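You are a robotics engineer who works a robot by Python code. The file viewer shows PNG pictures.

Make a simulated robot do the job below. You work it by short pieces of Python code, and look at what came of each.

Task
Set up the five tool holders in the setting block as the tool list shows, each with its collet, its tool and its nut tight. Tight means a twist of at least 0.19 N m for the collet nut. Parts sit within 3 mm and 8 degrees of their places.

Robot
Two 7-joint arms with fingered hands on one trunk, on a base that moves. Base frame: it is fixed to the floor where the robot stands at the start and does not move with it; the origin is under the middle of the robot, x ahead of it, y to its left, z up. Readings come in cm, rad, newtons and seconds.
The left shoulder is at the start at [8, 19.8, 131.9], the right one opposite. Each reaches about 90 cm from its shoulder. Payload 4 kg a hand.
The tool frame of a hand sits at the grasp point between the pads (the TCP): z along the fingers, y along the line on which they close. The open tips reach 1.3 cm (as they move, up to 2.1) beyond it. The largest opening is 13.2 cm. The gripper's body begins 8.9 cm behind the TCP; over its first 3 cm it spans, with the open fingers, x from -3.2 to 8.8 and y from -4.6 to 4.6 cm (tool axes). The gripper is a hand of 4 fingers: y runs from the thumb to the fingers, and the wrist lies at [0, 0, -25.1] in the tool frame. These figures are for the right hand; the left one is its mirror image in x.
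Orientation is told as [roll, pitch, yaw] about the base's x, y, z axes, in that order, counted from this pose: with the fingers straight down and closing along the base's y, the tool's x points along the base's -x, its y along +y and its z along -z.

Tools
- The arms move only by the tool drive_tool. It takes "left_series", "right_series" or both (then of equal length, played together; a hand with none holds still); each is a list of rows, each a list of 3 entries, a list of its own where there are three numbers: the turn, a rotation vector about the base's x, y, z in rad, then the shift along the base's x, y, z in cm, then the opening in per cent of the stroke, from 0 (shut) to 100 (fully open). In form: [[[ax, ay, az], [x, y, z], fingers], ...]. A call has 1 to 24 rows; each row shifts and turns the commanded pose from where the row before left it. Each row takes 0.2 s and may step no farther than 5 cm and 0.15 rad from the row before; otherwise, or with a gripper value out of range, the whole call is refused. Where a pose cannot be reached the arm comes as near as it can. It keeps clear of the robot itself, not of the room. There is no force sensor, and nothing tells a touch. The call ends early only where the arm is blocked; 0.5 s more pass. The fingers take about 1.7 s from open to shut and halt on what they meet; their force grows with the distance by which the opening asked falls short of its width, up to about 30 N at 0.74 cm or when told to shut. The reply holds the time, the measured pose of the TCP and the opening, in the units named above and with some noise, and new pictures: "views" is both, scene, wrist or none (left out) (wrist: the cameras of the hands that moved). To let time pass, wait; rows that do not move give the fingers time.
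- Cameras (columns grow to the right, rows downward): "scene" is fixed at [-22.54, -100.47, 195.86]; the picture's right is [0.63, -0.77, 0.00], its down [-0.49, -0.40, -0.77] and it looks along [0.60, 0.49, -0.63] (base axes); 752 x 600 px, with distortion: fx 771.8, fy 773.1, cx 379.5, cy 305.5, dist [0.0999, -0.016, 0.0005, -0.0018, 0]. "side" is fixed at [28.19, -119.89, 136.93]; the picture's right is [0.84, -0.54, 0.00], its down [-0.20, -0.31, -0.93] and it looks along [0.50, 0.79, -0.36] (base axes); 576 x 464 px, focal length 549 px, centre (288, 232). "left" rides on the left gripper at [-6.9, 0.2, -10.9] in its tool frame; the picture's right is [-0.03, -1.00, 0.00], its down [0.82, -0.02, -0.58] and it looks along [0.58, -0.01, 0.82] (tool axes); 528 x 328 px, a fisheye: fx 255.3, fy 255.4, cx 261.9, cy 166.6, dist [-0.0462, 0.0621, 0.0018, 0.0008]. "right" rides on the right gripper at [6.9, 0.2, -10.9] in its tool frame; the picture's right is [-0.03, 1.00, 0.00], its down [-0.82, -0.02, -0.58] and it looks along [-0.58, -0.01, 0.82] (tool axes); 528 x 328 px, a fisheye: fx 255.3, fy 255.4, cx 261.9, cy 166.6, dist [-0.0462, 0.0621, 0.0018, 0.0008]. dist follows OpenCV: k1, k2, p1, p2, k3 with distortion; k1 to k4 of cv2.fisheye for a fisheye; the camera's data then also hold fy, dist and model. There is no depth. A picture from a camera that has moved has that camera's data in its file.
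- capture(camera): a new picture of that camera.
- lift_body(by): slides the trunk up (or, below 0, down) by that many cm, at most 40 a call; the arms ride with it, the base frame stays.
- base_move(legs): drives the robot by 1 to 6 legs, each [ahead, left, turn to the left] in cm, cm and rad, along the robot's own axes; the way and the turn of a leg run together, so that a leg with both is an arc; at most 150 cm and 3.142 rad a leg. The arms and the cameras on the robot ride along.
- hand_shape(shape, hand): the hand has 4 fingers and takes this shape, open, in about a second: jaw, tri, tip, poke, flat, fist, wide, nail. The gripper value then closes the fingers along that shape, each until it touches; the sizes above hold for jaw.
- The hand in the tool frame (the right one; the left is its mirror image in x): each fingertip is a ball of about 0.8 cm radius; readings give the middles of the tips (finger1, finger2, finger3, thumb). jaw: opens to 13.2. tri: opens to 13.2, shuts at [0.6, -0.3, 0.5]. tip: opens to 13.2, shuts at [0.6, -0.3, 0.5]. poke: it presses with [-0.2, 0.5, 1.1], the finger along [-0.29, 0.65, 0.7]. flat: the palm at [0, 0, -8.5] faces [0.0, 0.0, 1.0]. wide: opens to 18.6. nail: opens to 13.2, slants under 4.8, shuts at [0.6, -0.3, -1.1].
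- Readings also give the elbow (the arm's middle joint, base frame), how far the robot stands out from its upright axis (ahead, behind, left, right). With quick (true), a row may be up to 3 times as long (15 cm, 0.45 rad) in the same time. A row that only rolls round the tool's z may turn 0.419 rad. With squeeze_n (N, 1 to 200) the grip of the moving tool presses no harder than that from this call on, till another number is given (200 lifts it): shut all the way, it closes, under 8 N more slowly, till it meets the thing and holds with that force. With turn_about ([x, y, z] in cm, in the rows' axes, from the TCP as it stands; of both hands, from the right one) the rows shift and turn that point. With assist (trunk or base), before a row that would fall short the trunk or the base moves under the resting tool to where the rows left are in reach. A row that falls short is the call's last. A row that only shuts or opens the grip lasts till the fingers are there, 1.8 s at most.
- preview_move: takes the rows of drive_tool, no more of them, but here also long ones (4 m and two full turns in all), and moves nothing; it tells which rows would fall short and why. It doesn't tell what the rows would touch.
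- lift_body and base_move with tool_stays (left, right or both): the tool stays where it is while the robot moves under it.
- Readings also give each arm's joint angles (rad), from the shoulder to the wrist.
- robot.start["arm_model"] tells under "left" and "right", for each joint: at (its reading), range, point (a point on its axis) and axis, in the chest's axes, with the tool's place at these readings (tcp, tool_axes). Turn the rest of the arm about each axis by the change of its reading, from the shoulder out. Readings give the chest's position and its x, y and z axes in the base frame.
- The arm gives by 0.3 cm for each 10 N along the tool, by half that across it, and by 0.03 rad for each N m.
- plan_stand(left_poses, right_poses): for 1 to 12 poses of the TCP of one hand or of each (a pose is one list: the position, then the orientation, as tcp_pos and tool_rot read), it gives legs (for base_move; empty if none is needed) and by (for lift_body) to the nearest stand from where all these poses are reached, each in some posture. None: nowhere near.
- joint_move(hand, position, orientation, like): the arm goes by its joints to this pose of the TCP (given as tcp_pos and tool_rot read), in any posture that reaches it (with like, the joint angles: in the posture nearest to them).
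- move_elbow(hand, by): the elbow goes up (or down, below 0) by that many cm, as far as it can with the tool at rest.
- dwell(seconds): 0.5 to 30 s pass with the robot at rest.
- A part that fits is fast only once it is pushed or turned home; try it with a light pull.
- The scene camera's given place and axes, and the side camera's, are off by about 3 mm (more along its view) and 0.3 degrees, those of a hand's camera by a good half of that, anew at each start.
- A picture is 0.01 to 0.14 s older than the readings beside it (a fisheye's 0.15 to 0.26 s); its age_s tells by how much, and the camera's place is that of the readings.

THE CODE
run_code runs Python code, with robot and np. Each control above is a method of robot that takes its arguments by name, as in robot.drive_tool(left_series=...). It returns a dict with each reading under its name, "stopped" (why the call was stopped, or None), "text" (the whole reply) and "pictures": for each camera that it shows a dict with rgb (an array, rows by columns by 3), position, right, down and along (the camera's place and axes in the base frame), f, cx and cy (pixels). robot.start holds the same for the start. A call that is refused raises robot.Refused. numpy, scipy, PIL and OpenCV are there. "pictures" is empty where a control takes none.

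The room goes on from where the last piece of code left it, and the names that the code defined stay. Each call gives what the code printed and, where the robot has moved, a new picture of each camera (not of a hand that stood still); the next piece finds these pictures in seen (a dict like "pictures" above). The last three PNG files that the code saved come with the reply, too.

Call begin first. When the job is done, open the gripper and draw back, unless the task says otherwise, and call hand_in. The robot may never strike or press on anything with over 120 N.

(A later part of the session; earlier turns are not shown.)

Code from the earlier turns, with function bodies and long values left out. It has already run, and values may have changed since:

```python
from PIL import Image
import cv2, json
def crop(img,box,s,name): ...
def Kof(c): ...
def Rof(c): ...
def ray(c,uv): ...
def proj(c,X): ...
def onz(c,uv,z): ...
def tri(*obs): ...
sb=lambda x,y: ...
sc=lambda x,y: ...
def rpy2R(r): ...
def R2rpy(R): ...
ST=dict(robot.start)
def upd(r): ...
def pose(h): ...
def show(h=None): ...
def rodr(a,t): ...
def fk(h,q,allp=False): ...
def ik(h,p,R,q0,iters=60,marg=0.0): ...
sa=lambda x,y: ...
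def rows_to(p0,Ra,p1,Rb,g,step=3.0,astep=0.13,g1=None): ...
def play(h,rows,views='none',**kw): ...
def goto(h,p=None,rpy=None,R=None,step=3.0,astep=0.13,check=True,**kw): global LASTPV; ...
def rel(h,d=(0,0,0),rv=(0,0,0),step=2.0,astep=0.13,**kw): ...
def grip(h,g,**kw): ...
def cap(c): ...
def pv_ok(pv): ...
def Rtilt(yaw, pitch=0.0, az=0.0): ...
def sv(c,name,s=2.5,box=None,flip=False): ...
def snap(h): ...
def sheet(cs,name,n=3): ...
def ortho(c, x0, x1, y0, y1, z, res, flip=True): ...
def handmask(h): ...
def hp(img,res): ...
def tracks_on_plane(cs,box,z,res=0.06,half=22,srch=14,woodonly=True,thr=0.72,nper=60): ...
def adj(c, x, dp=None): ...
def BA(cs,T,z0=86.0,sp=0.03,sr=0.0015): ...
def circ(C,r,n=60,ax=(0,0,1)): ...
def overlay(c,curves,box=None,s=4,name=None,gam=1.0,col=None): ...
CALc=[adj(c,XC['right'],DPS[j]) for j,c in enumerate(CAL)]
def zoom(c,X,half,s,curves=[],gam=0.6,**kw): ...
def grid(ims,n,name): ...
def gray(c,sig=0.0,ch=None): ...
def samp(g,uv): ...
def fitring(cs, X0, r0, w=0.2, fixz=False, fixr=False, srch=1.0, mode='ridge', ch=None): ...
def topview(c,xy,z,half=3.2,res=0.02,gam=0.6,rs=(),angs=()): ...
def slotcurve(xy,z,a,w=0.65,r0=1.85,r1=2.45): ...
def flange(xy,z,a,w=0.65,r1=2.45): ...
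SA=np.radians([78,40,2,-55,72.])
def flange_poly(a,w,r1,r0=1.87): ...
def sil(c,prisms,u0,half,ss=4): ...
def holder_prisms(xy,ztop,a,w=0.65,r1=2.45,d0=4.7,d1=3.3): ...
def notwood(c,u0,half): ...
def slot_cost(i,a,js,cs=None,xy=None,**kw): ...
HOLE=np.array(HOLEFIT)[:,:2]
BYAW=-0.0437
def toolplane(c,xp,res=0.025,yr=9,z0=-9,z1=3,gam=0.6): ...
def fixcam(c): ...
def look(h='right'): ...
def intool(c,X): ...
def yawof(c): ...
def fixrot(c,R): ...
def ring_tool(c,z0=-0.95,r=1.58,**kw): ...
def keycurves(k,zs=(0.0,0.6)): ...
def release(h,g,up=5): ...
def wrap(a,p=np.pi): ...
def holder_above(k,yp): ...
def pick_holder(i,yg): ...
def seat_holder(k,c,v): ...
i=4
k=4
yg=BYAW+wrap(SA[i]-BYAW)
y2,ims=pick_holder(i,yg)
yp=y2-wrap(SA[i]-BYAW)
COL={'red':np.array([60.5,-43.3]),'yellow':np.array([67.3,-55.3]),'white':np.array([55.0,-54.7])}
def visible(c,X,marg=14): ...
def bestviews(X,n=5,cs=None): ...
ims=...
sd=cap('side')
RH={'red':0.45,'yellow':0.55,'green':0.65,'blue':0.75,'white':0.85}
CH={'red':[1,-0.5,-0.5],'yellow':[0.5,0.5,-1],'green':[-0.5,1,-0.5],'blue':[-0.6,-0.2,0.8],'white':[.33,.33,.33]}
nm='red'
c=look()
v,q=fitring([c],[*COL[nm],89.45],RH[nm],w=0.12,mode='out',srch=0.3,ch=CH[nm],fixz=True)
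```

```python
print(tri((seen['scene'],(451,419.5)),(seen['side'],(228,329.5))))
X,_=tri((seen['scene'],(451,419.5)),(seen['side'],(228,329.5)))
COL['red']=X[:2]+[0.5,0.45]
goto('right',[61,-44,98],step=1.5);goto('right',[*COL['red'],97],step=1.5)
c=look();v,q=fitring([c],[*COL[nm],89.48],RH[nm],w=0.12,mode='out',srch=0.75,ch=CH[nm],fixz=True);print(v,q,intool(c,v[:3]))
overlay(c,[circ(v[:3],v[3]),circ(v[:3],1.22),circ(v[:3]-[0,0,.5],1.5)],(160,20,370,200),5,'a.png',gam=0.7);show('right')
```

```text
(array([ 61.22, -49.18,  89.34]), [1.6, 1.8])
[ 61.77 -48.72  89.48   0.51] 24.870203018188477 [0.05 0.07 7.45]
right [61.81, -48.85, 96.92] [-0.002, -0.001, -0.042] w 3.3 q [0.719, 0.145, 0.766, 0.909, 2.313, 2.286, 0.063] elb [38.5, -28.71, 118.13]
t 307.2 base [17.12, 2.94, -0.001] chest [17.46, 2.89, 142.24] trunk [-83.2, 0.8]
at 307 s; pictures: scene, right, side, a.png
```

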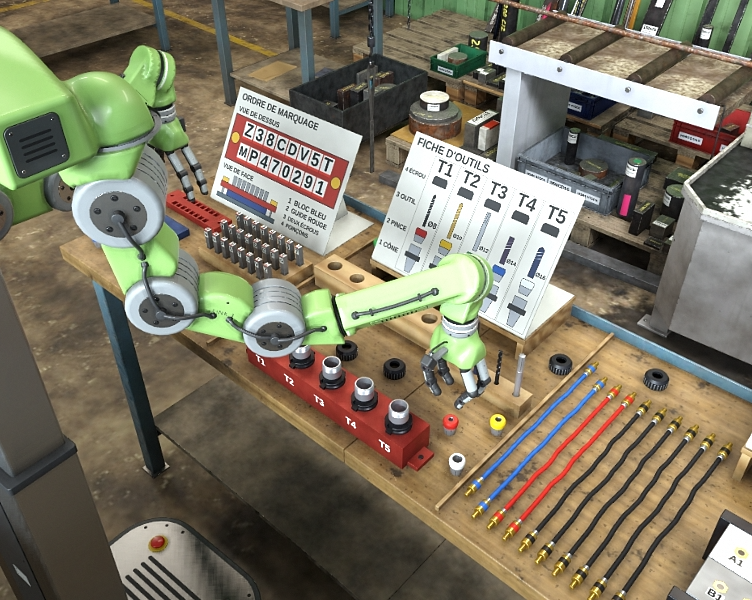

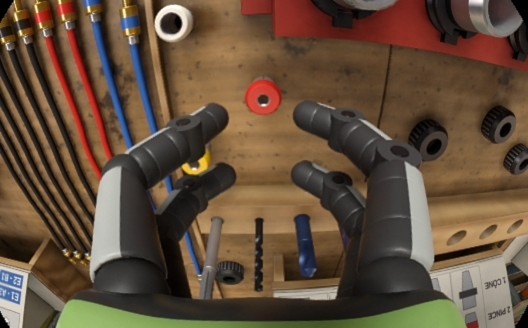

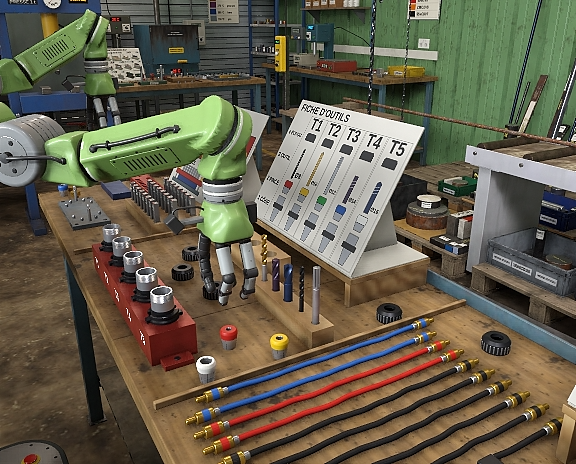

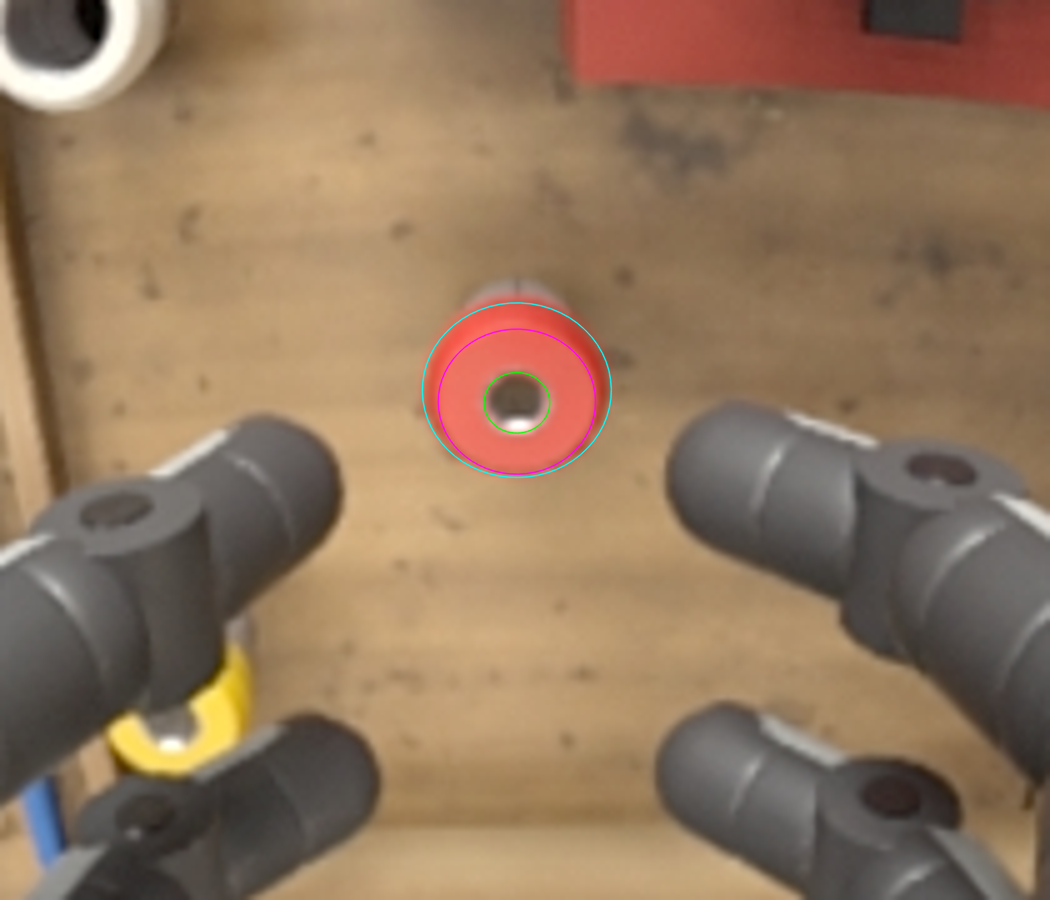

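```python
RH={'red':0.5,'yellow':0.6,'green':0.69,'blue':0.78,'white':0.85};ZC=89.48
def colfit(c,nm,X,srch=0.3,fixz=True):
    return fitring([c],X,RH[nm],w=0.12,mode='out',srch=srch,ch=CH[nm],fixz=fixz,fixr=not fixz)
COL[nm]=v[:2]
rel('right',np.r_[v[:2],92]-c['tcp'],step=1.5)
c=look();v,q=colfit(c,nm,[*COL[nm],ZC]);print(v,q,intool(c,v[:3]));assert q>10
rel('right',np.r_[v[:2],89.3]-c['tcp'],rv=fixrot(c,rpy2R([0,0,BYAW])),step=0.7)
c1=look();v1,q=colfit(c1,nm,[*COL[nm],ZC]);print(v1,q,intool(c1,v1[:3]));assert q>10
t1=intool(c1,v1[:3])
if np.hypot(*t1[:2])>0.1: rel('right',c1['Rt']@[t1[0],t1[1],0])
grip('right',0,squeeze_n=5)
c2=look();v2,q=colfit(c2,nm,[*COL[nm],ZC]);print(v2,q,intool(c2,v2[:3]),ST['right_grip_width'],ST['right_fingertips'])
grid([overlay(k,[circ(w[:3],w[3]),circ(w[:3]-[0,0,.5],1.45)],(180,70,350,230),4.5,gam=0.7) for k,w in ((c1,v1),(c2,v2))],2,'a.png')
```

```text
[ 61.83 -48.6   89.48   0.52] 24.437728881835938 [-0.02  0.02  2.56]
[ 61.81 -48.65  89.48   0.52] 24.992826461791992 [-0.02  0.08 -0.16]
[ 61.88 -48.87  89.48   0.52] 22.23174476623535 [-0.08 -0.12 -0.2 ] 0.33 [[1.82, 0.73, 0.36], [-1.81, 0.57, 0.52], [-1.82, -0.77, 0.45], [1.88, -0.9, 0.32]]
at 313 s; pictures: scene, right, side, a.png
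```

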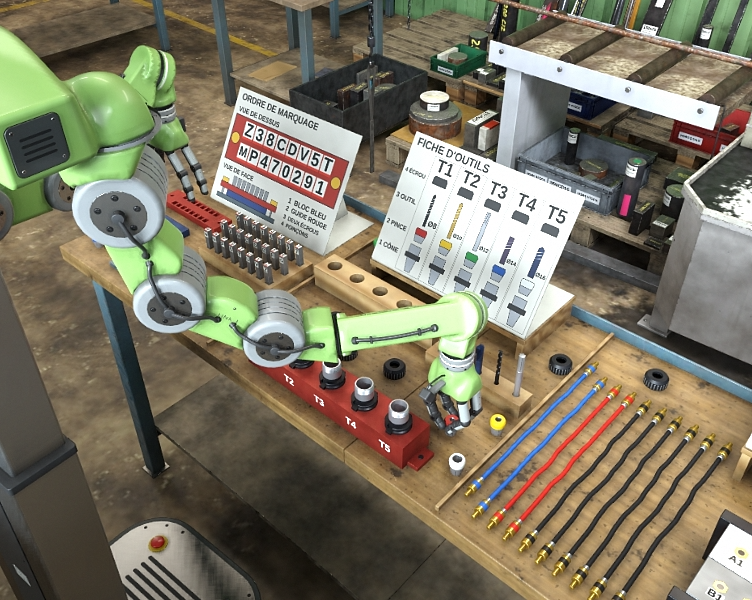

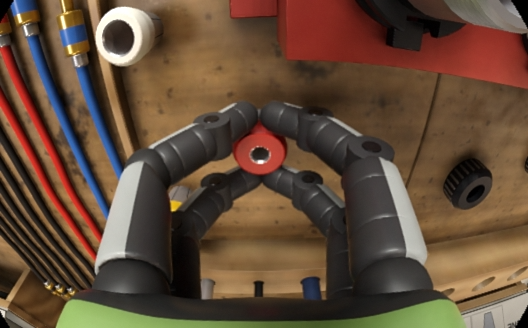

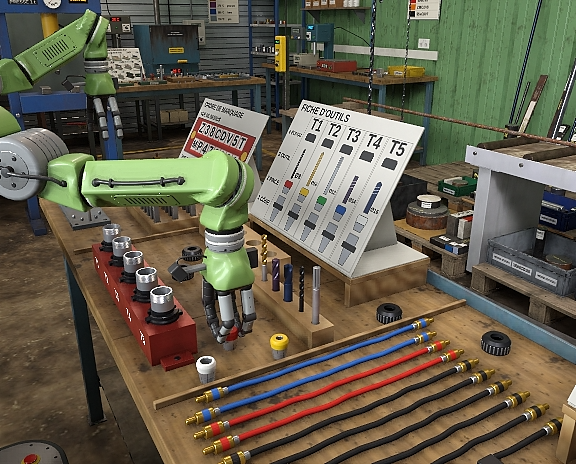

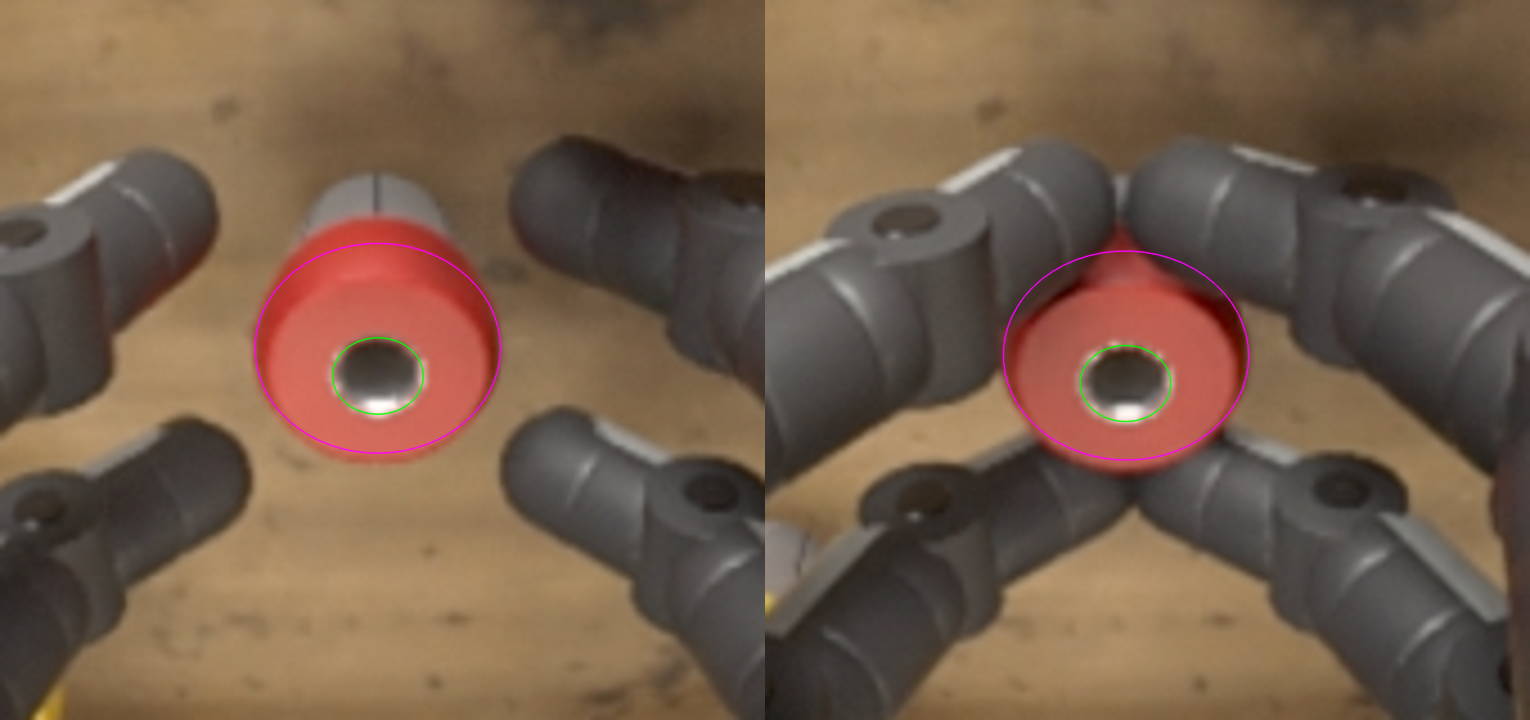

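```python
rel('right',[0,0,1.5],step=0.4)
def col_tool(c,nm,z0=-0.2):
    v,q=fitring([c],c['tcp']+c['Rt']@[0,0,z0],RH[nm],w=0.12,mode='out',srch=0.3,ch=CH[nm],fixz=True);return v,intool(c,v[:3]),q
c3=look();v3,t3,q=col_tool(c3,nm);print(v3,t3,q,ST['right_grip_width'],ST['right_fingertips'])
a=overlay(c3,[circ(v3[:3],v3[3]),circ(v3[:3]-[0,0,.5],1.45)],(180,70,350,230),4.5,gam=0.7)
b=zoom(cap('side'),v3[:3]-[0,0,1],24,15,gam=0.8);Image.fromarray(np.hstack([a,b])).save('a.png')
```

```text
[ 61.82 -48.81  91.05   0.51] [-0.09 -0.13 -0.2 ] 25.001089096069336 0.33 [[1.82, 0.73, 0.36], [-1.81, 0.57, 0.52], [-1.82, -0.77, 0.45], [1.88, -0.9, 0.32]]
at 315 s; pictures: scene, right, side, a.png
```

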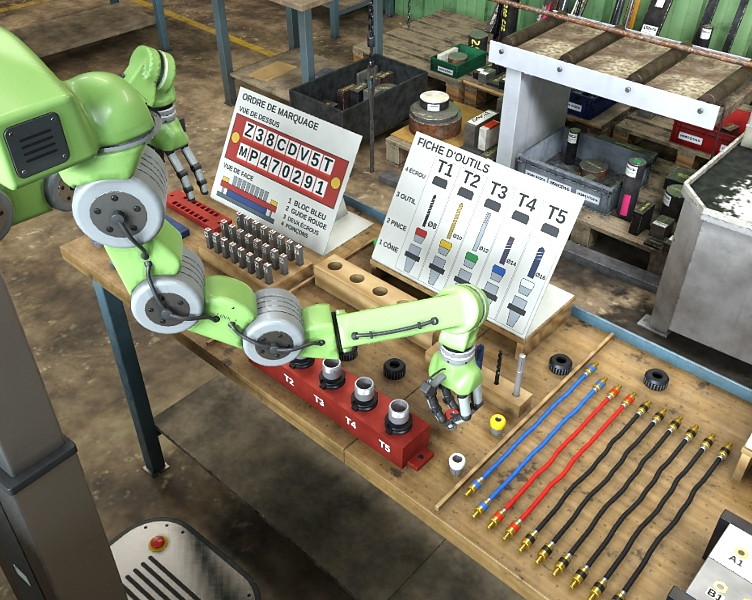

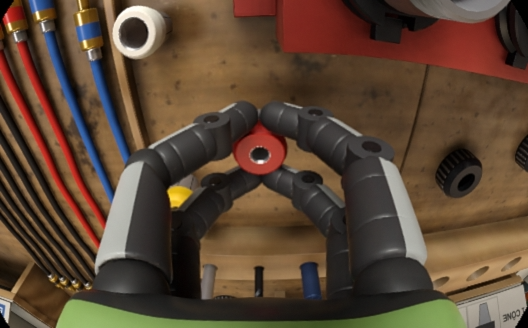

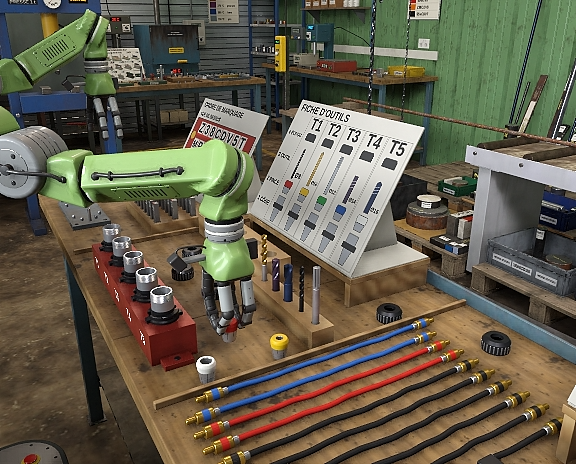

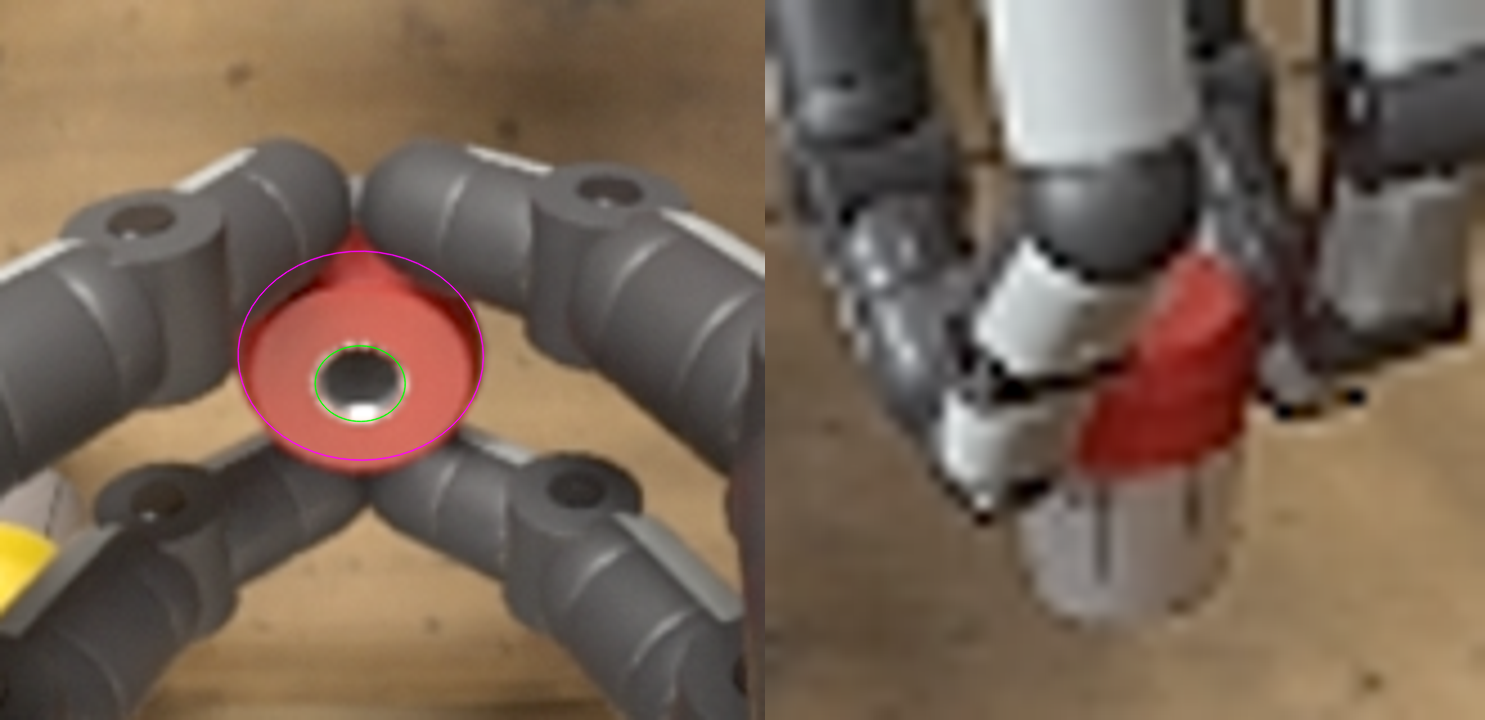

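```python
ZH=96.45
def collet_to(k,nm,t,yaw=None,via=True):
    yaw=BYAW if yaw is None else yaw
    p=pose('right')[0]
    if via:
        goto('right',[p[0],p[1],102],step=2);goto('right',[62,HOLE[k][1],102],rpy=[0,0,yaw],step=3)
    R=rpy2R([0,0,yaw]);off=R@[t[0],t[1],0]
    goto('right',np.r_[HOLE[k],101]-off,R=R,step=2)
    c=look();v,t2,q=col_tool(c,nm,t[2]);print('above',v,t2,q);assert q>10 and np.linalg.norm(t2-t)<0.15
    rel('right',np.r_[HOLE[k]-v[:2],99-c['tcp'][2]],rv=fixrot(c,R),step=0.5)
    c=look();v,t2,q=col_tool(c,nm,t[2]);print('in',v,t2,q,c['tcp']);assert q>10 and np.linalg.norm(t2-t)<0.2
    rel('right',np.r_[HOLE[k]-v[:2],97.8-c['tcp'][2]],step=0.3)
    c=look();v,t2,q=col_tool(c,nm,t[2]);print('down',v,t2,q,c['tcp'])
    a=overlay(c,[circ(v[:3],v[3])],(180,70,350,230),4.5,gam=0.7)
    b=zoom(cap('side'),v[:3]-[0,0,1],24,15,gam=0.8);return np.hstack([a,b])
Image.fromarray(collet_to(0,nm,t3)).save('a.png')
```

```text
above [ 54.55  -9.59 101.56   0.51] [-0.1  -0.13 -0.2 ] 22.37583351135254
in [54.39 -9.72 99.05  0.5 ] [-0.1  -0.13 -0.2 ] 22.335817337036133 [54.3  -9.58 98.85]
down [54.43 -9.46 97.92  0.5 ] [-0.11 -0.12 -0.2 ] 23.791954040527344 [54.33 -9.34 97.72]
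at 327 s; pictures: scene, right, side, a.png
```

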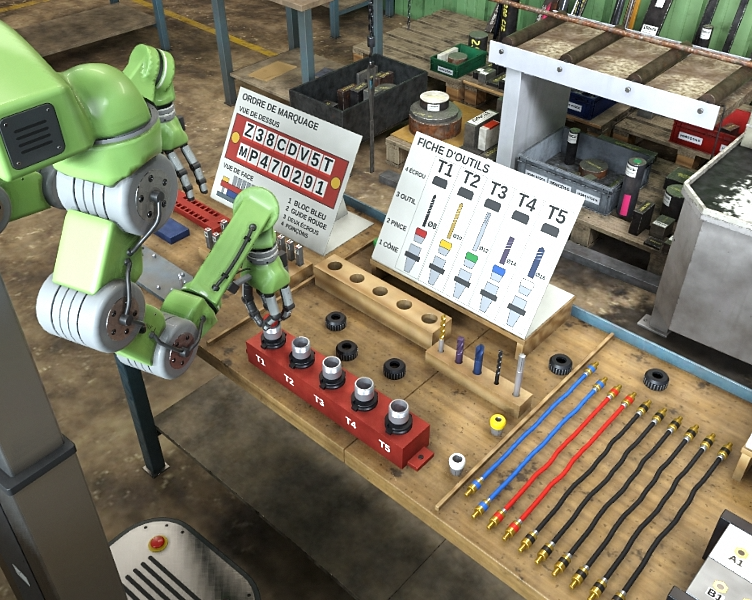

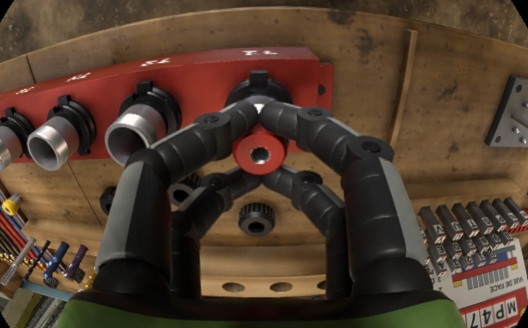

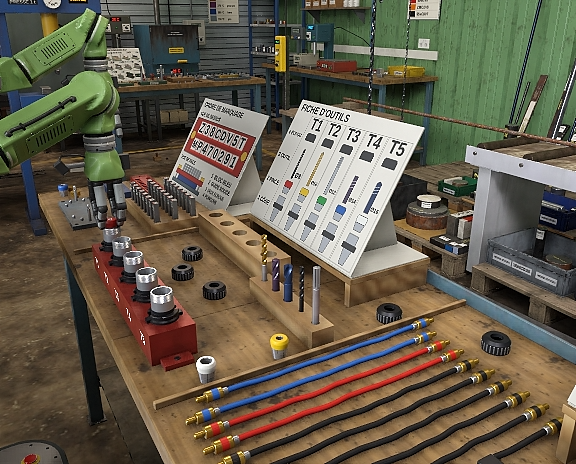

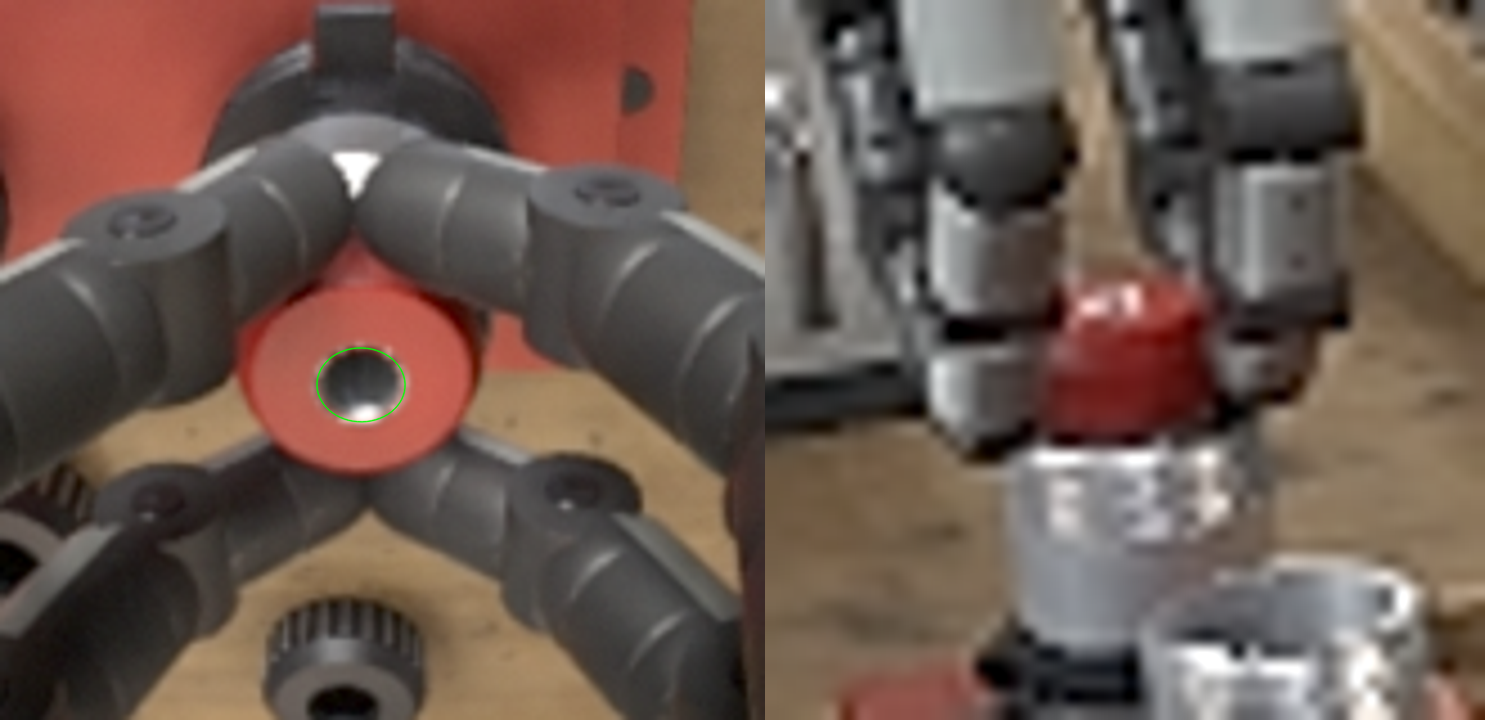

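```python
rel('right',[0,-0.1,-0.15])
release('right',24,3)
c=look();v,q=fitring([c],[*HOLE[0],97.2],RH[nm],w=0.12,mode='out',srch=0.3,ch=CH[nm],fixz=True);
def z_on_axis(c,X,xy):
    o=c['position'];d=X-o;t=np.dot(np.array(xy)-o[:2],d[:2])/np.dot(d[:2],d[:2]);return o+t*d
print(v,q,z_on_axis(c,v[:3],HOLE[0]))
a=overlay(c,[circ(v[:3],v[3])],(180,50,350,210),4.5,gam=0.7)
b=zoom(cap('side'),[*HOLE[0],96],24,15,gam=0.8);Image.fromarray(np.hstack([a,b])).save('a.png')
```

```text
[54.34 -9.6  97.2   0.5 ] 24.48761749267578 [54.41 -9.6  97.06]
at 331 s; pictures: scene, right, side, a.png
```

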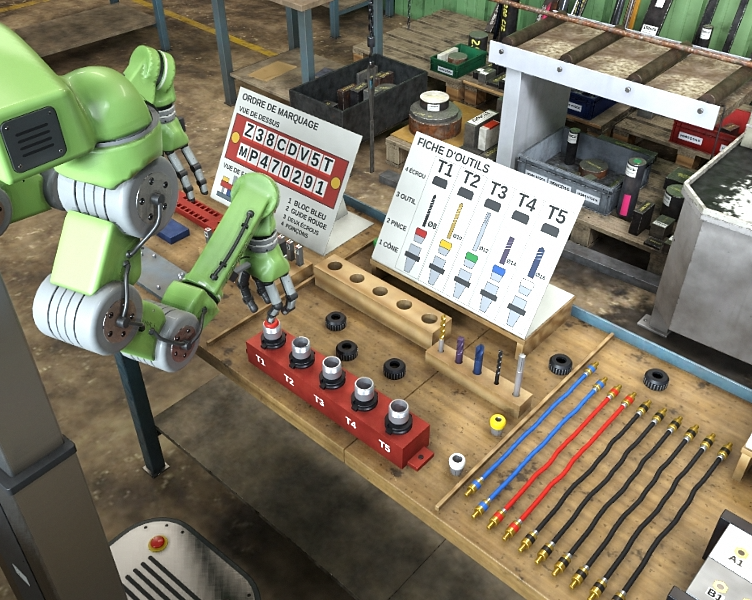

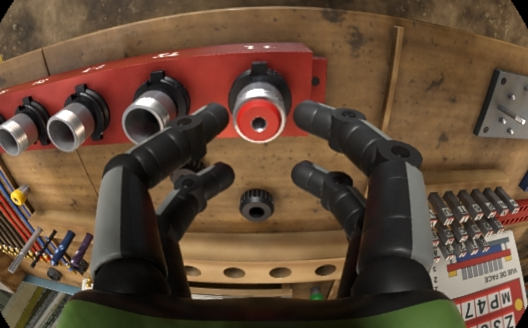

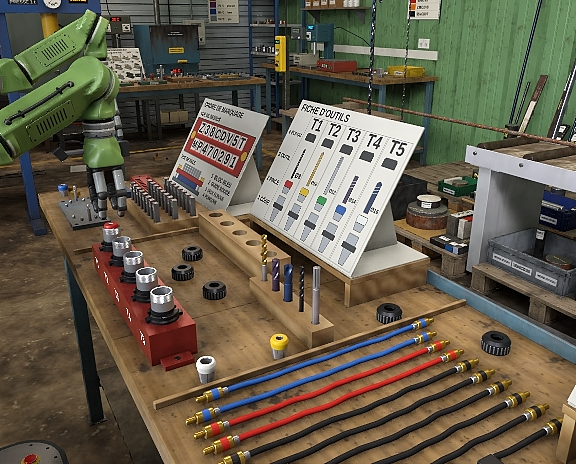

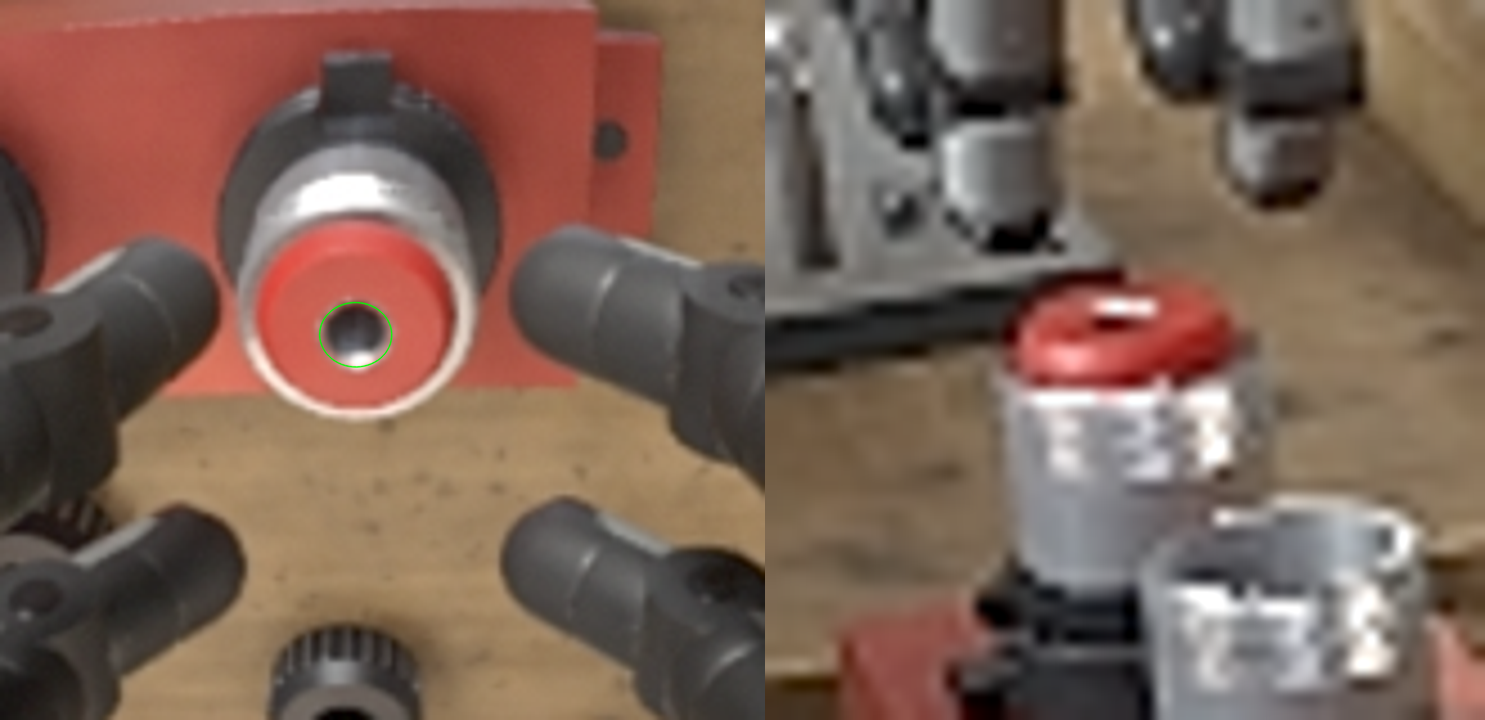

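```python
def pick_collet(nm,yaw,h='right',zapp=97,R=None):
    R=rpy2R([0,0,yaw]) if R is None else R
    goto(h,[*COL[nm],zapp],R=R,step=2);grip(h,24)
    c=look(h);v,q=colfit(c,nm,[*COL[nm],ZC],srch=0.75);print('far',v,q);assert q>10
    rel(h,np.r_[v[:2],92]-c['tcp'],step=1.5)
    c=look(h);v,q=colfit(c,nm,v[:3]);print('near',v,q,intool(c,v[:3]));assert q>10
    rel(h,np.r_[v[:2],89.3]-c['tcp'],rv=fixrot(c,R),step=0.7)
    c1=look(h);v1,q=colfit(c1,nm,v[:3]);t1=intool(c1,v1[:3]);print('down',v1,q,t1);assert q>10
    d=np.r_[v1[:2],89.3]-c1['tcp']
    if np.linalg.norm(d)>0.12: rel(h,d)
    grip(h,0,squeeze_n=5)
    c2=look(h);v2,q=colfit(c2,nm,v1[:3]);t2=intool(c2,v2[:3]);print('shut',v2,q,t2,ST[h+'_grip_width'],ST[h+'_fingertips'])
    rel(h,[0,0,1.5],step=0.4)
    c3=look(h);v3,t3,q=col_tool(c3,nm,t2[2]);print('up',v3,t3,q)
    grid([overlay(k,[circ(w[:3],w[3])],(180,70,350,230),3,gam=0.7) for k,w in ((c1,v1),(c2,v2),(c3,v3))],3,'b.png')
    assert q>10 and np.linalg.norm(t3-t2)<0.15
    return t3
goto('right',[62,-12,103]);goto('right',[63,-45,103])
nm='yellow'
print(robot.preview_move(right_series=[[[0,0,0],(np.r_[COL[nm],89.3]-pose('right')[0]).tolist(),24]])['text'])
```

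```text
every row is in reach
right fingertips at the last pose, as now bent (base frame): [[65.6, -53.0, 88.8], [69.2, -53.1, 88.8], [69.0, -57.9, 88.8], [65.4, -57.8, 88.8]]
at 336 s; pictures: scene, right, side
```

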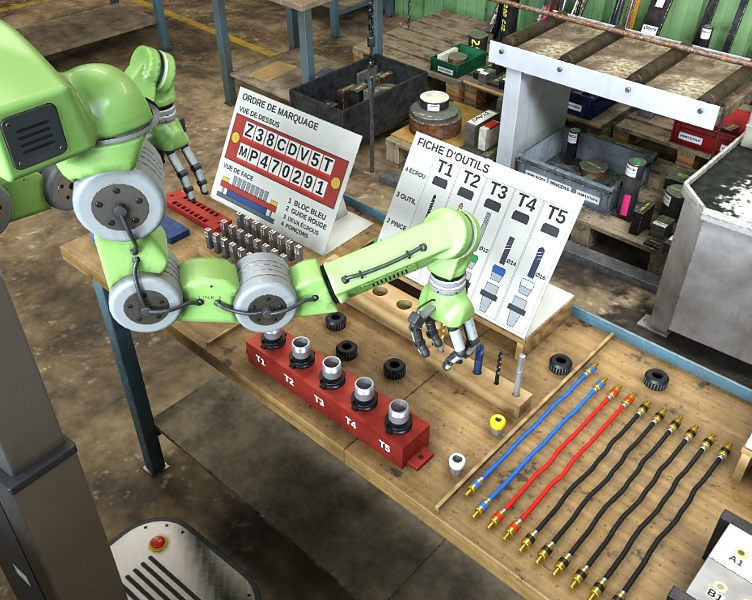

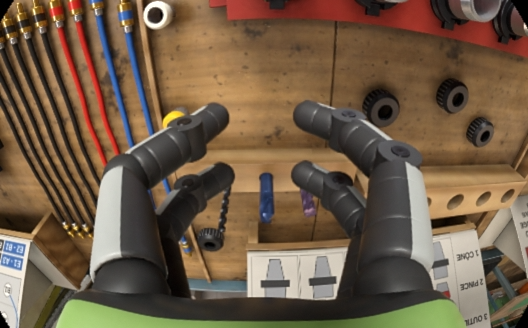

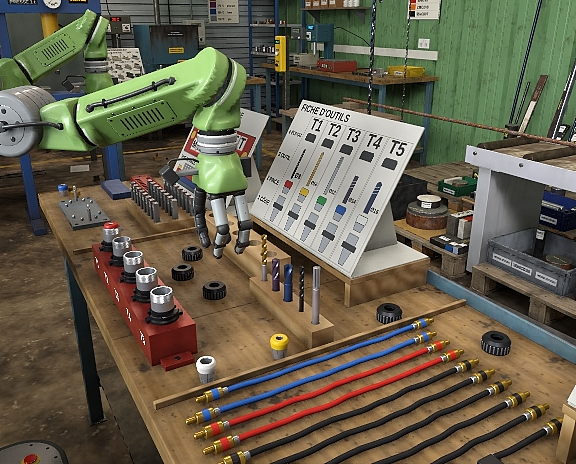

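```python
goto('right',[*COL[nm],102])
t=pick_collet(nm,BYAW)
rel('right',[-2,0,3],step=1)
Image.fromarray(collet_to(1,nm,t)).save('a.png')
```

```text
far [ 67.38 -55.38  89.48   0.6 ] 28.25484275817871
near [ 67.42 -55.38  89.48   0.61] 26.64771842956543 [ 0.01 -0.    2.51]
down [ 67.49 -55.35  89.48   0.62] 27.7905330657959 [-0.01 -0.03 -0.12]
shut [ 67.36 -55.27  89.48   0.63] 24.891220092773438 [-0.15  0.16  0.03] 0.44 [[1.84, 1.11, 0.47], [-1.82, 1.04, 0.54], [-1.78, -0.6, 0.42], [1.9, -0.71, 0.37]]
up [ 67.44 -55.27  90.86   0.63] [-0.16  0.13  0.03] 23.089599609375
goto err [-0.03 -0.2   0.41]
above [ 53.98 -17.95 100.78   0.62] [-0.17  0.13  0.02] 23.674001693725586
in [ 54.14 -18.02  98.95   0.62] [-0.18  0.13  0.02] 25.512575149536133 [ 53.96 -18.14  98.97]
down [ 54.03 -17.93  97.73   0.62] [-0.18  0.13  0.02] 27.468505859375 [ 53.85 -18.05  97.75]
at 360 s; pictures: scene, right, side, b.png, a.png
```

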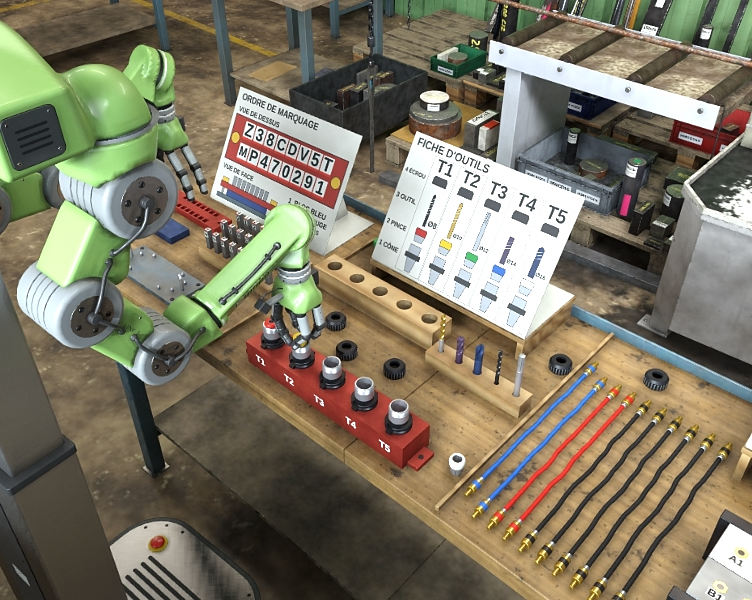

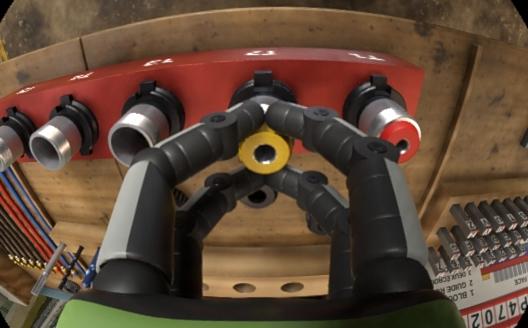

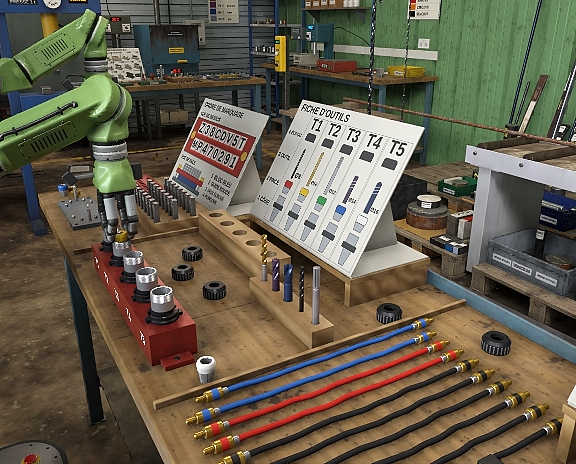

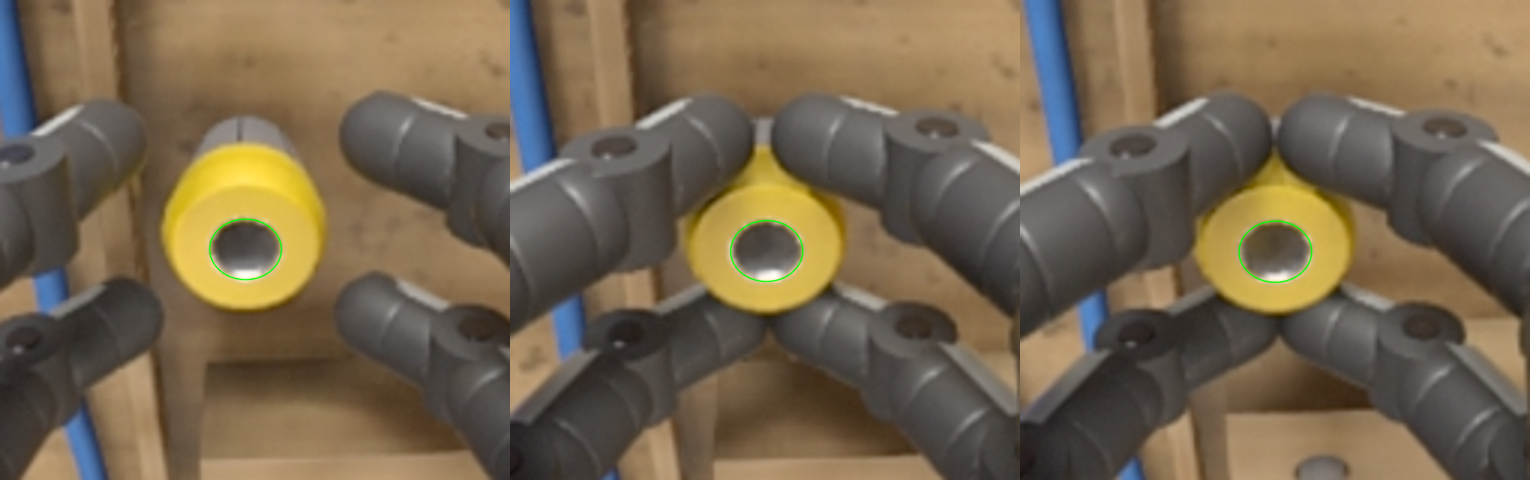

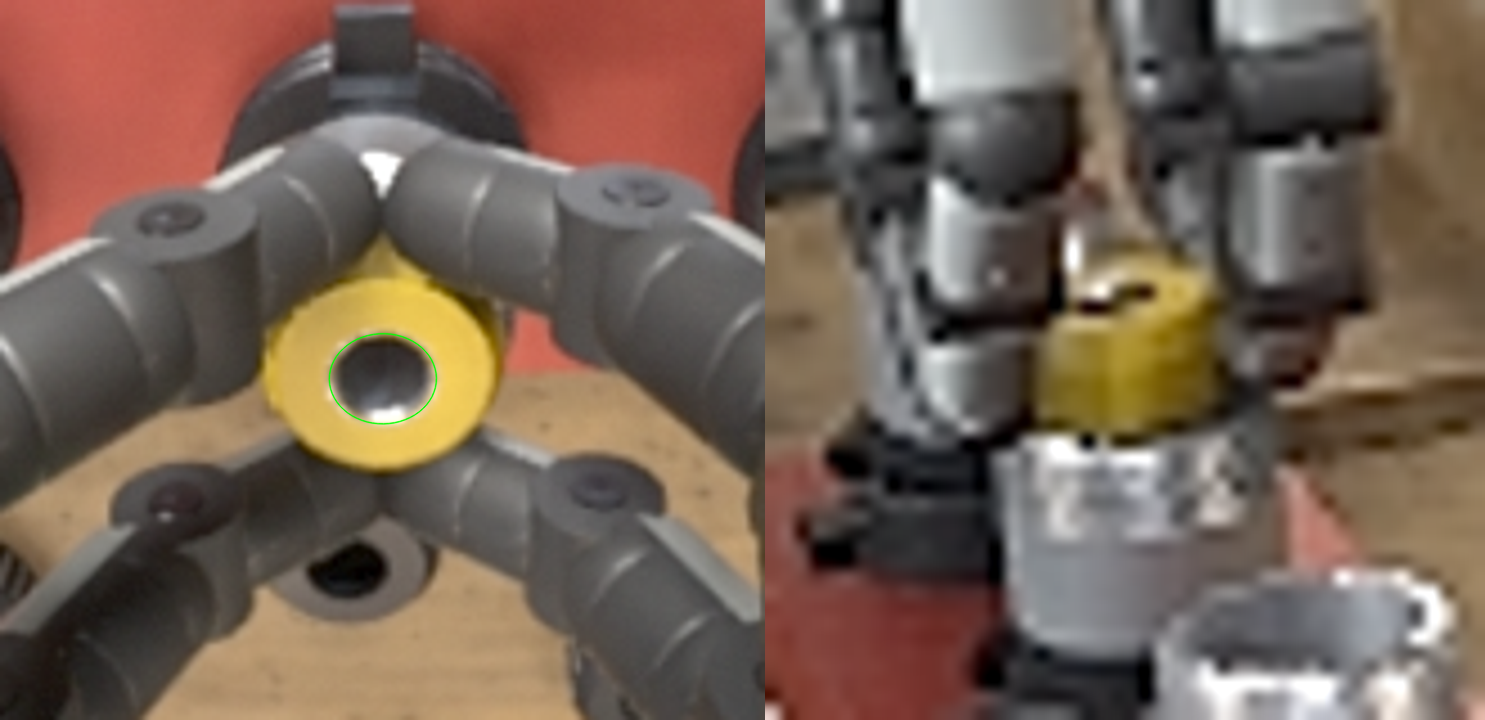

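```python
def finish_collet(k,nm):
    rel('right',[0,0,-0.12]);release('right',24,3)
    c=look();v,q=fitring([c],[*HOLE[k],97.1],RH[nm],w=0.12,mode='out',srch=0.3,ch=CH[nm],fixz=True)
    print('seated',v,q,z_on_axis(c,v[:3],HOLE[k]))
    return overlay(c,[circ(v[:3],v[3])],(180,50,350,210),3,gam=0.7)
Image.fromarray(finish_collet(1,nm)).save('c.png')
goto('right',[62,-15,104])
G=[]
goto('right',[78,-3,104],R=Rtilt(0,0.3));grip('right',70)
for p in [[82,-5,104],[84,2,104],[84,0,112]]:
    goto('right',p,R=Rtilt(0,0.45));G.append(look())
show()
Image.fromarray(np.vstack([overlay(c,[],(110,40,430,300),3) for c in G[:2]])).save('a.png')
overlay(G[2],[],(110,40,430,300),3,'b.png')
```

```text
seated [ 54.1  -18.03  97.1    0.6 ] 27.10515785217285 [ 54.05 -18.03  97.22]
left [65.31, 30.15, 109.08] [-0.003, 0.006, 3.141] w 13.19 q [0.18, -0.335, 1.548, 0.831, 1.936, 2.765, 0.182] elb [36.35, 24.7, 123.69]
right [84.03, -0.13, 112.01] [0.005, -0.45, 0.0] w 8.83 q [-0.335, 0.375, 0.705, 1.051, 2.279, 2.101, 1.14] elb [46.45, -9.35, 121.73]
t 378.5 base [17.12, 2.94, -0.001] chest [17.43, 3.13, 141.95] trunk [-82.8, 1.2]
at 378 s; pictures: scene, right, side, c.png, a.png, b.png
```

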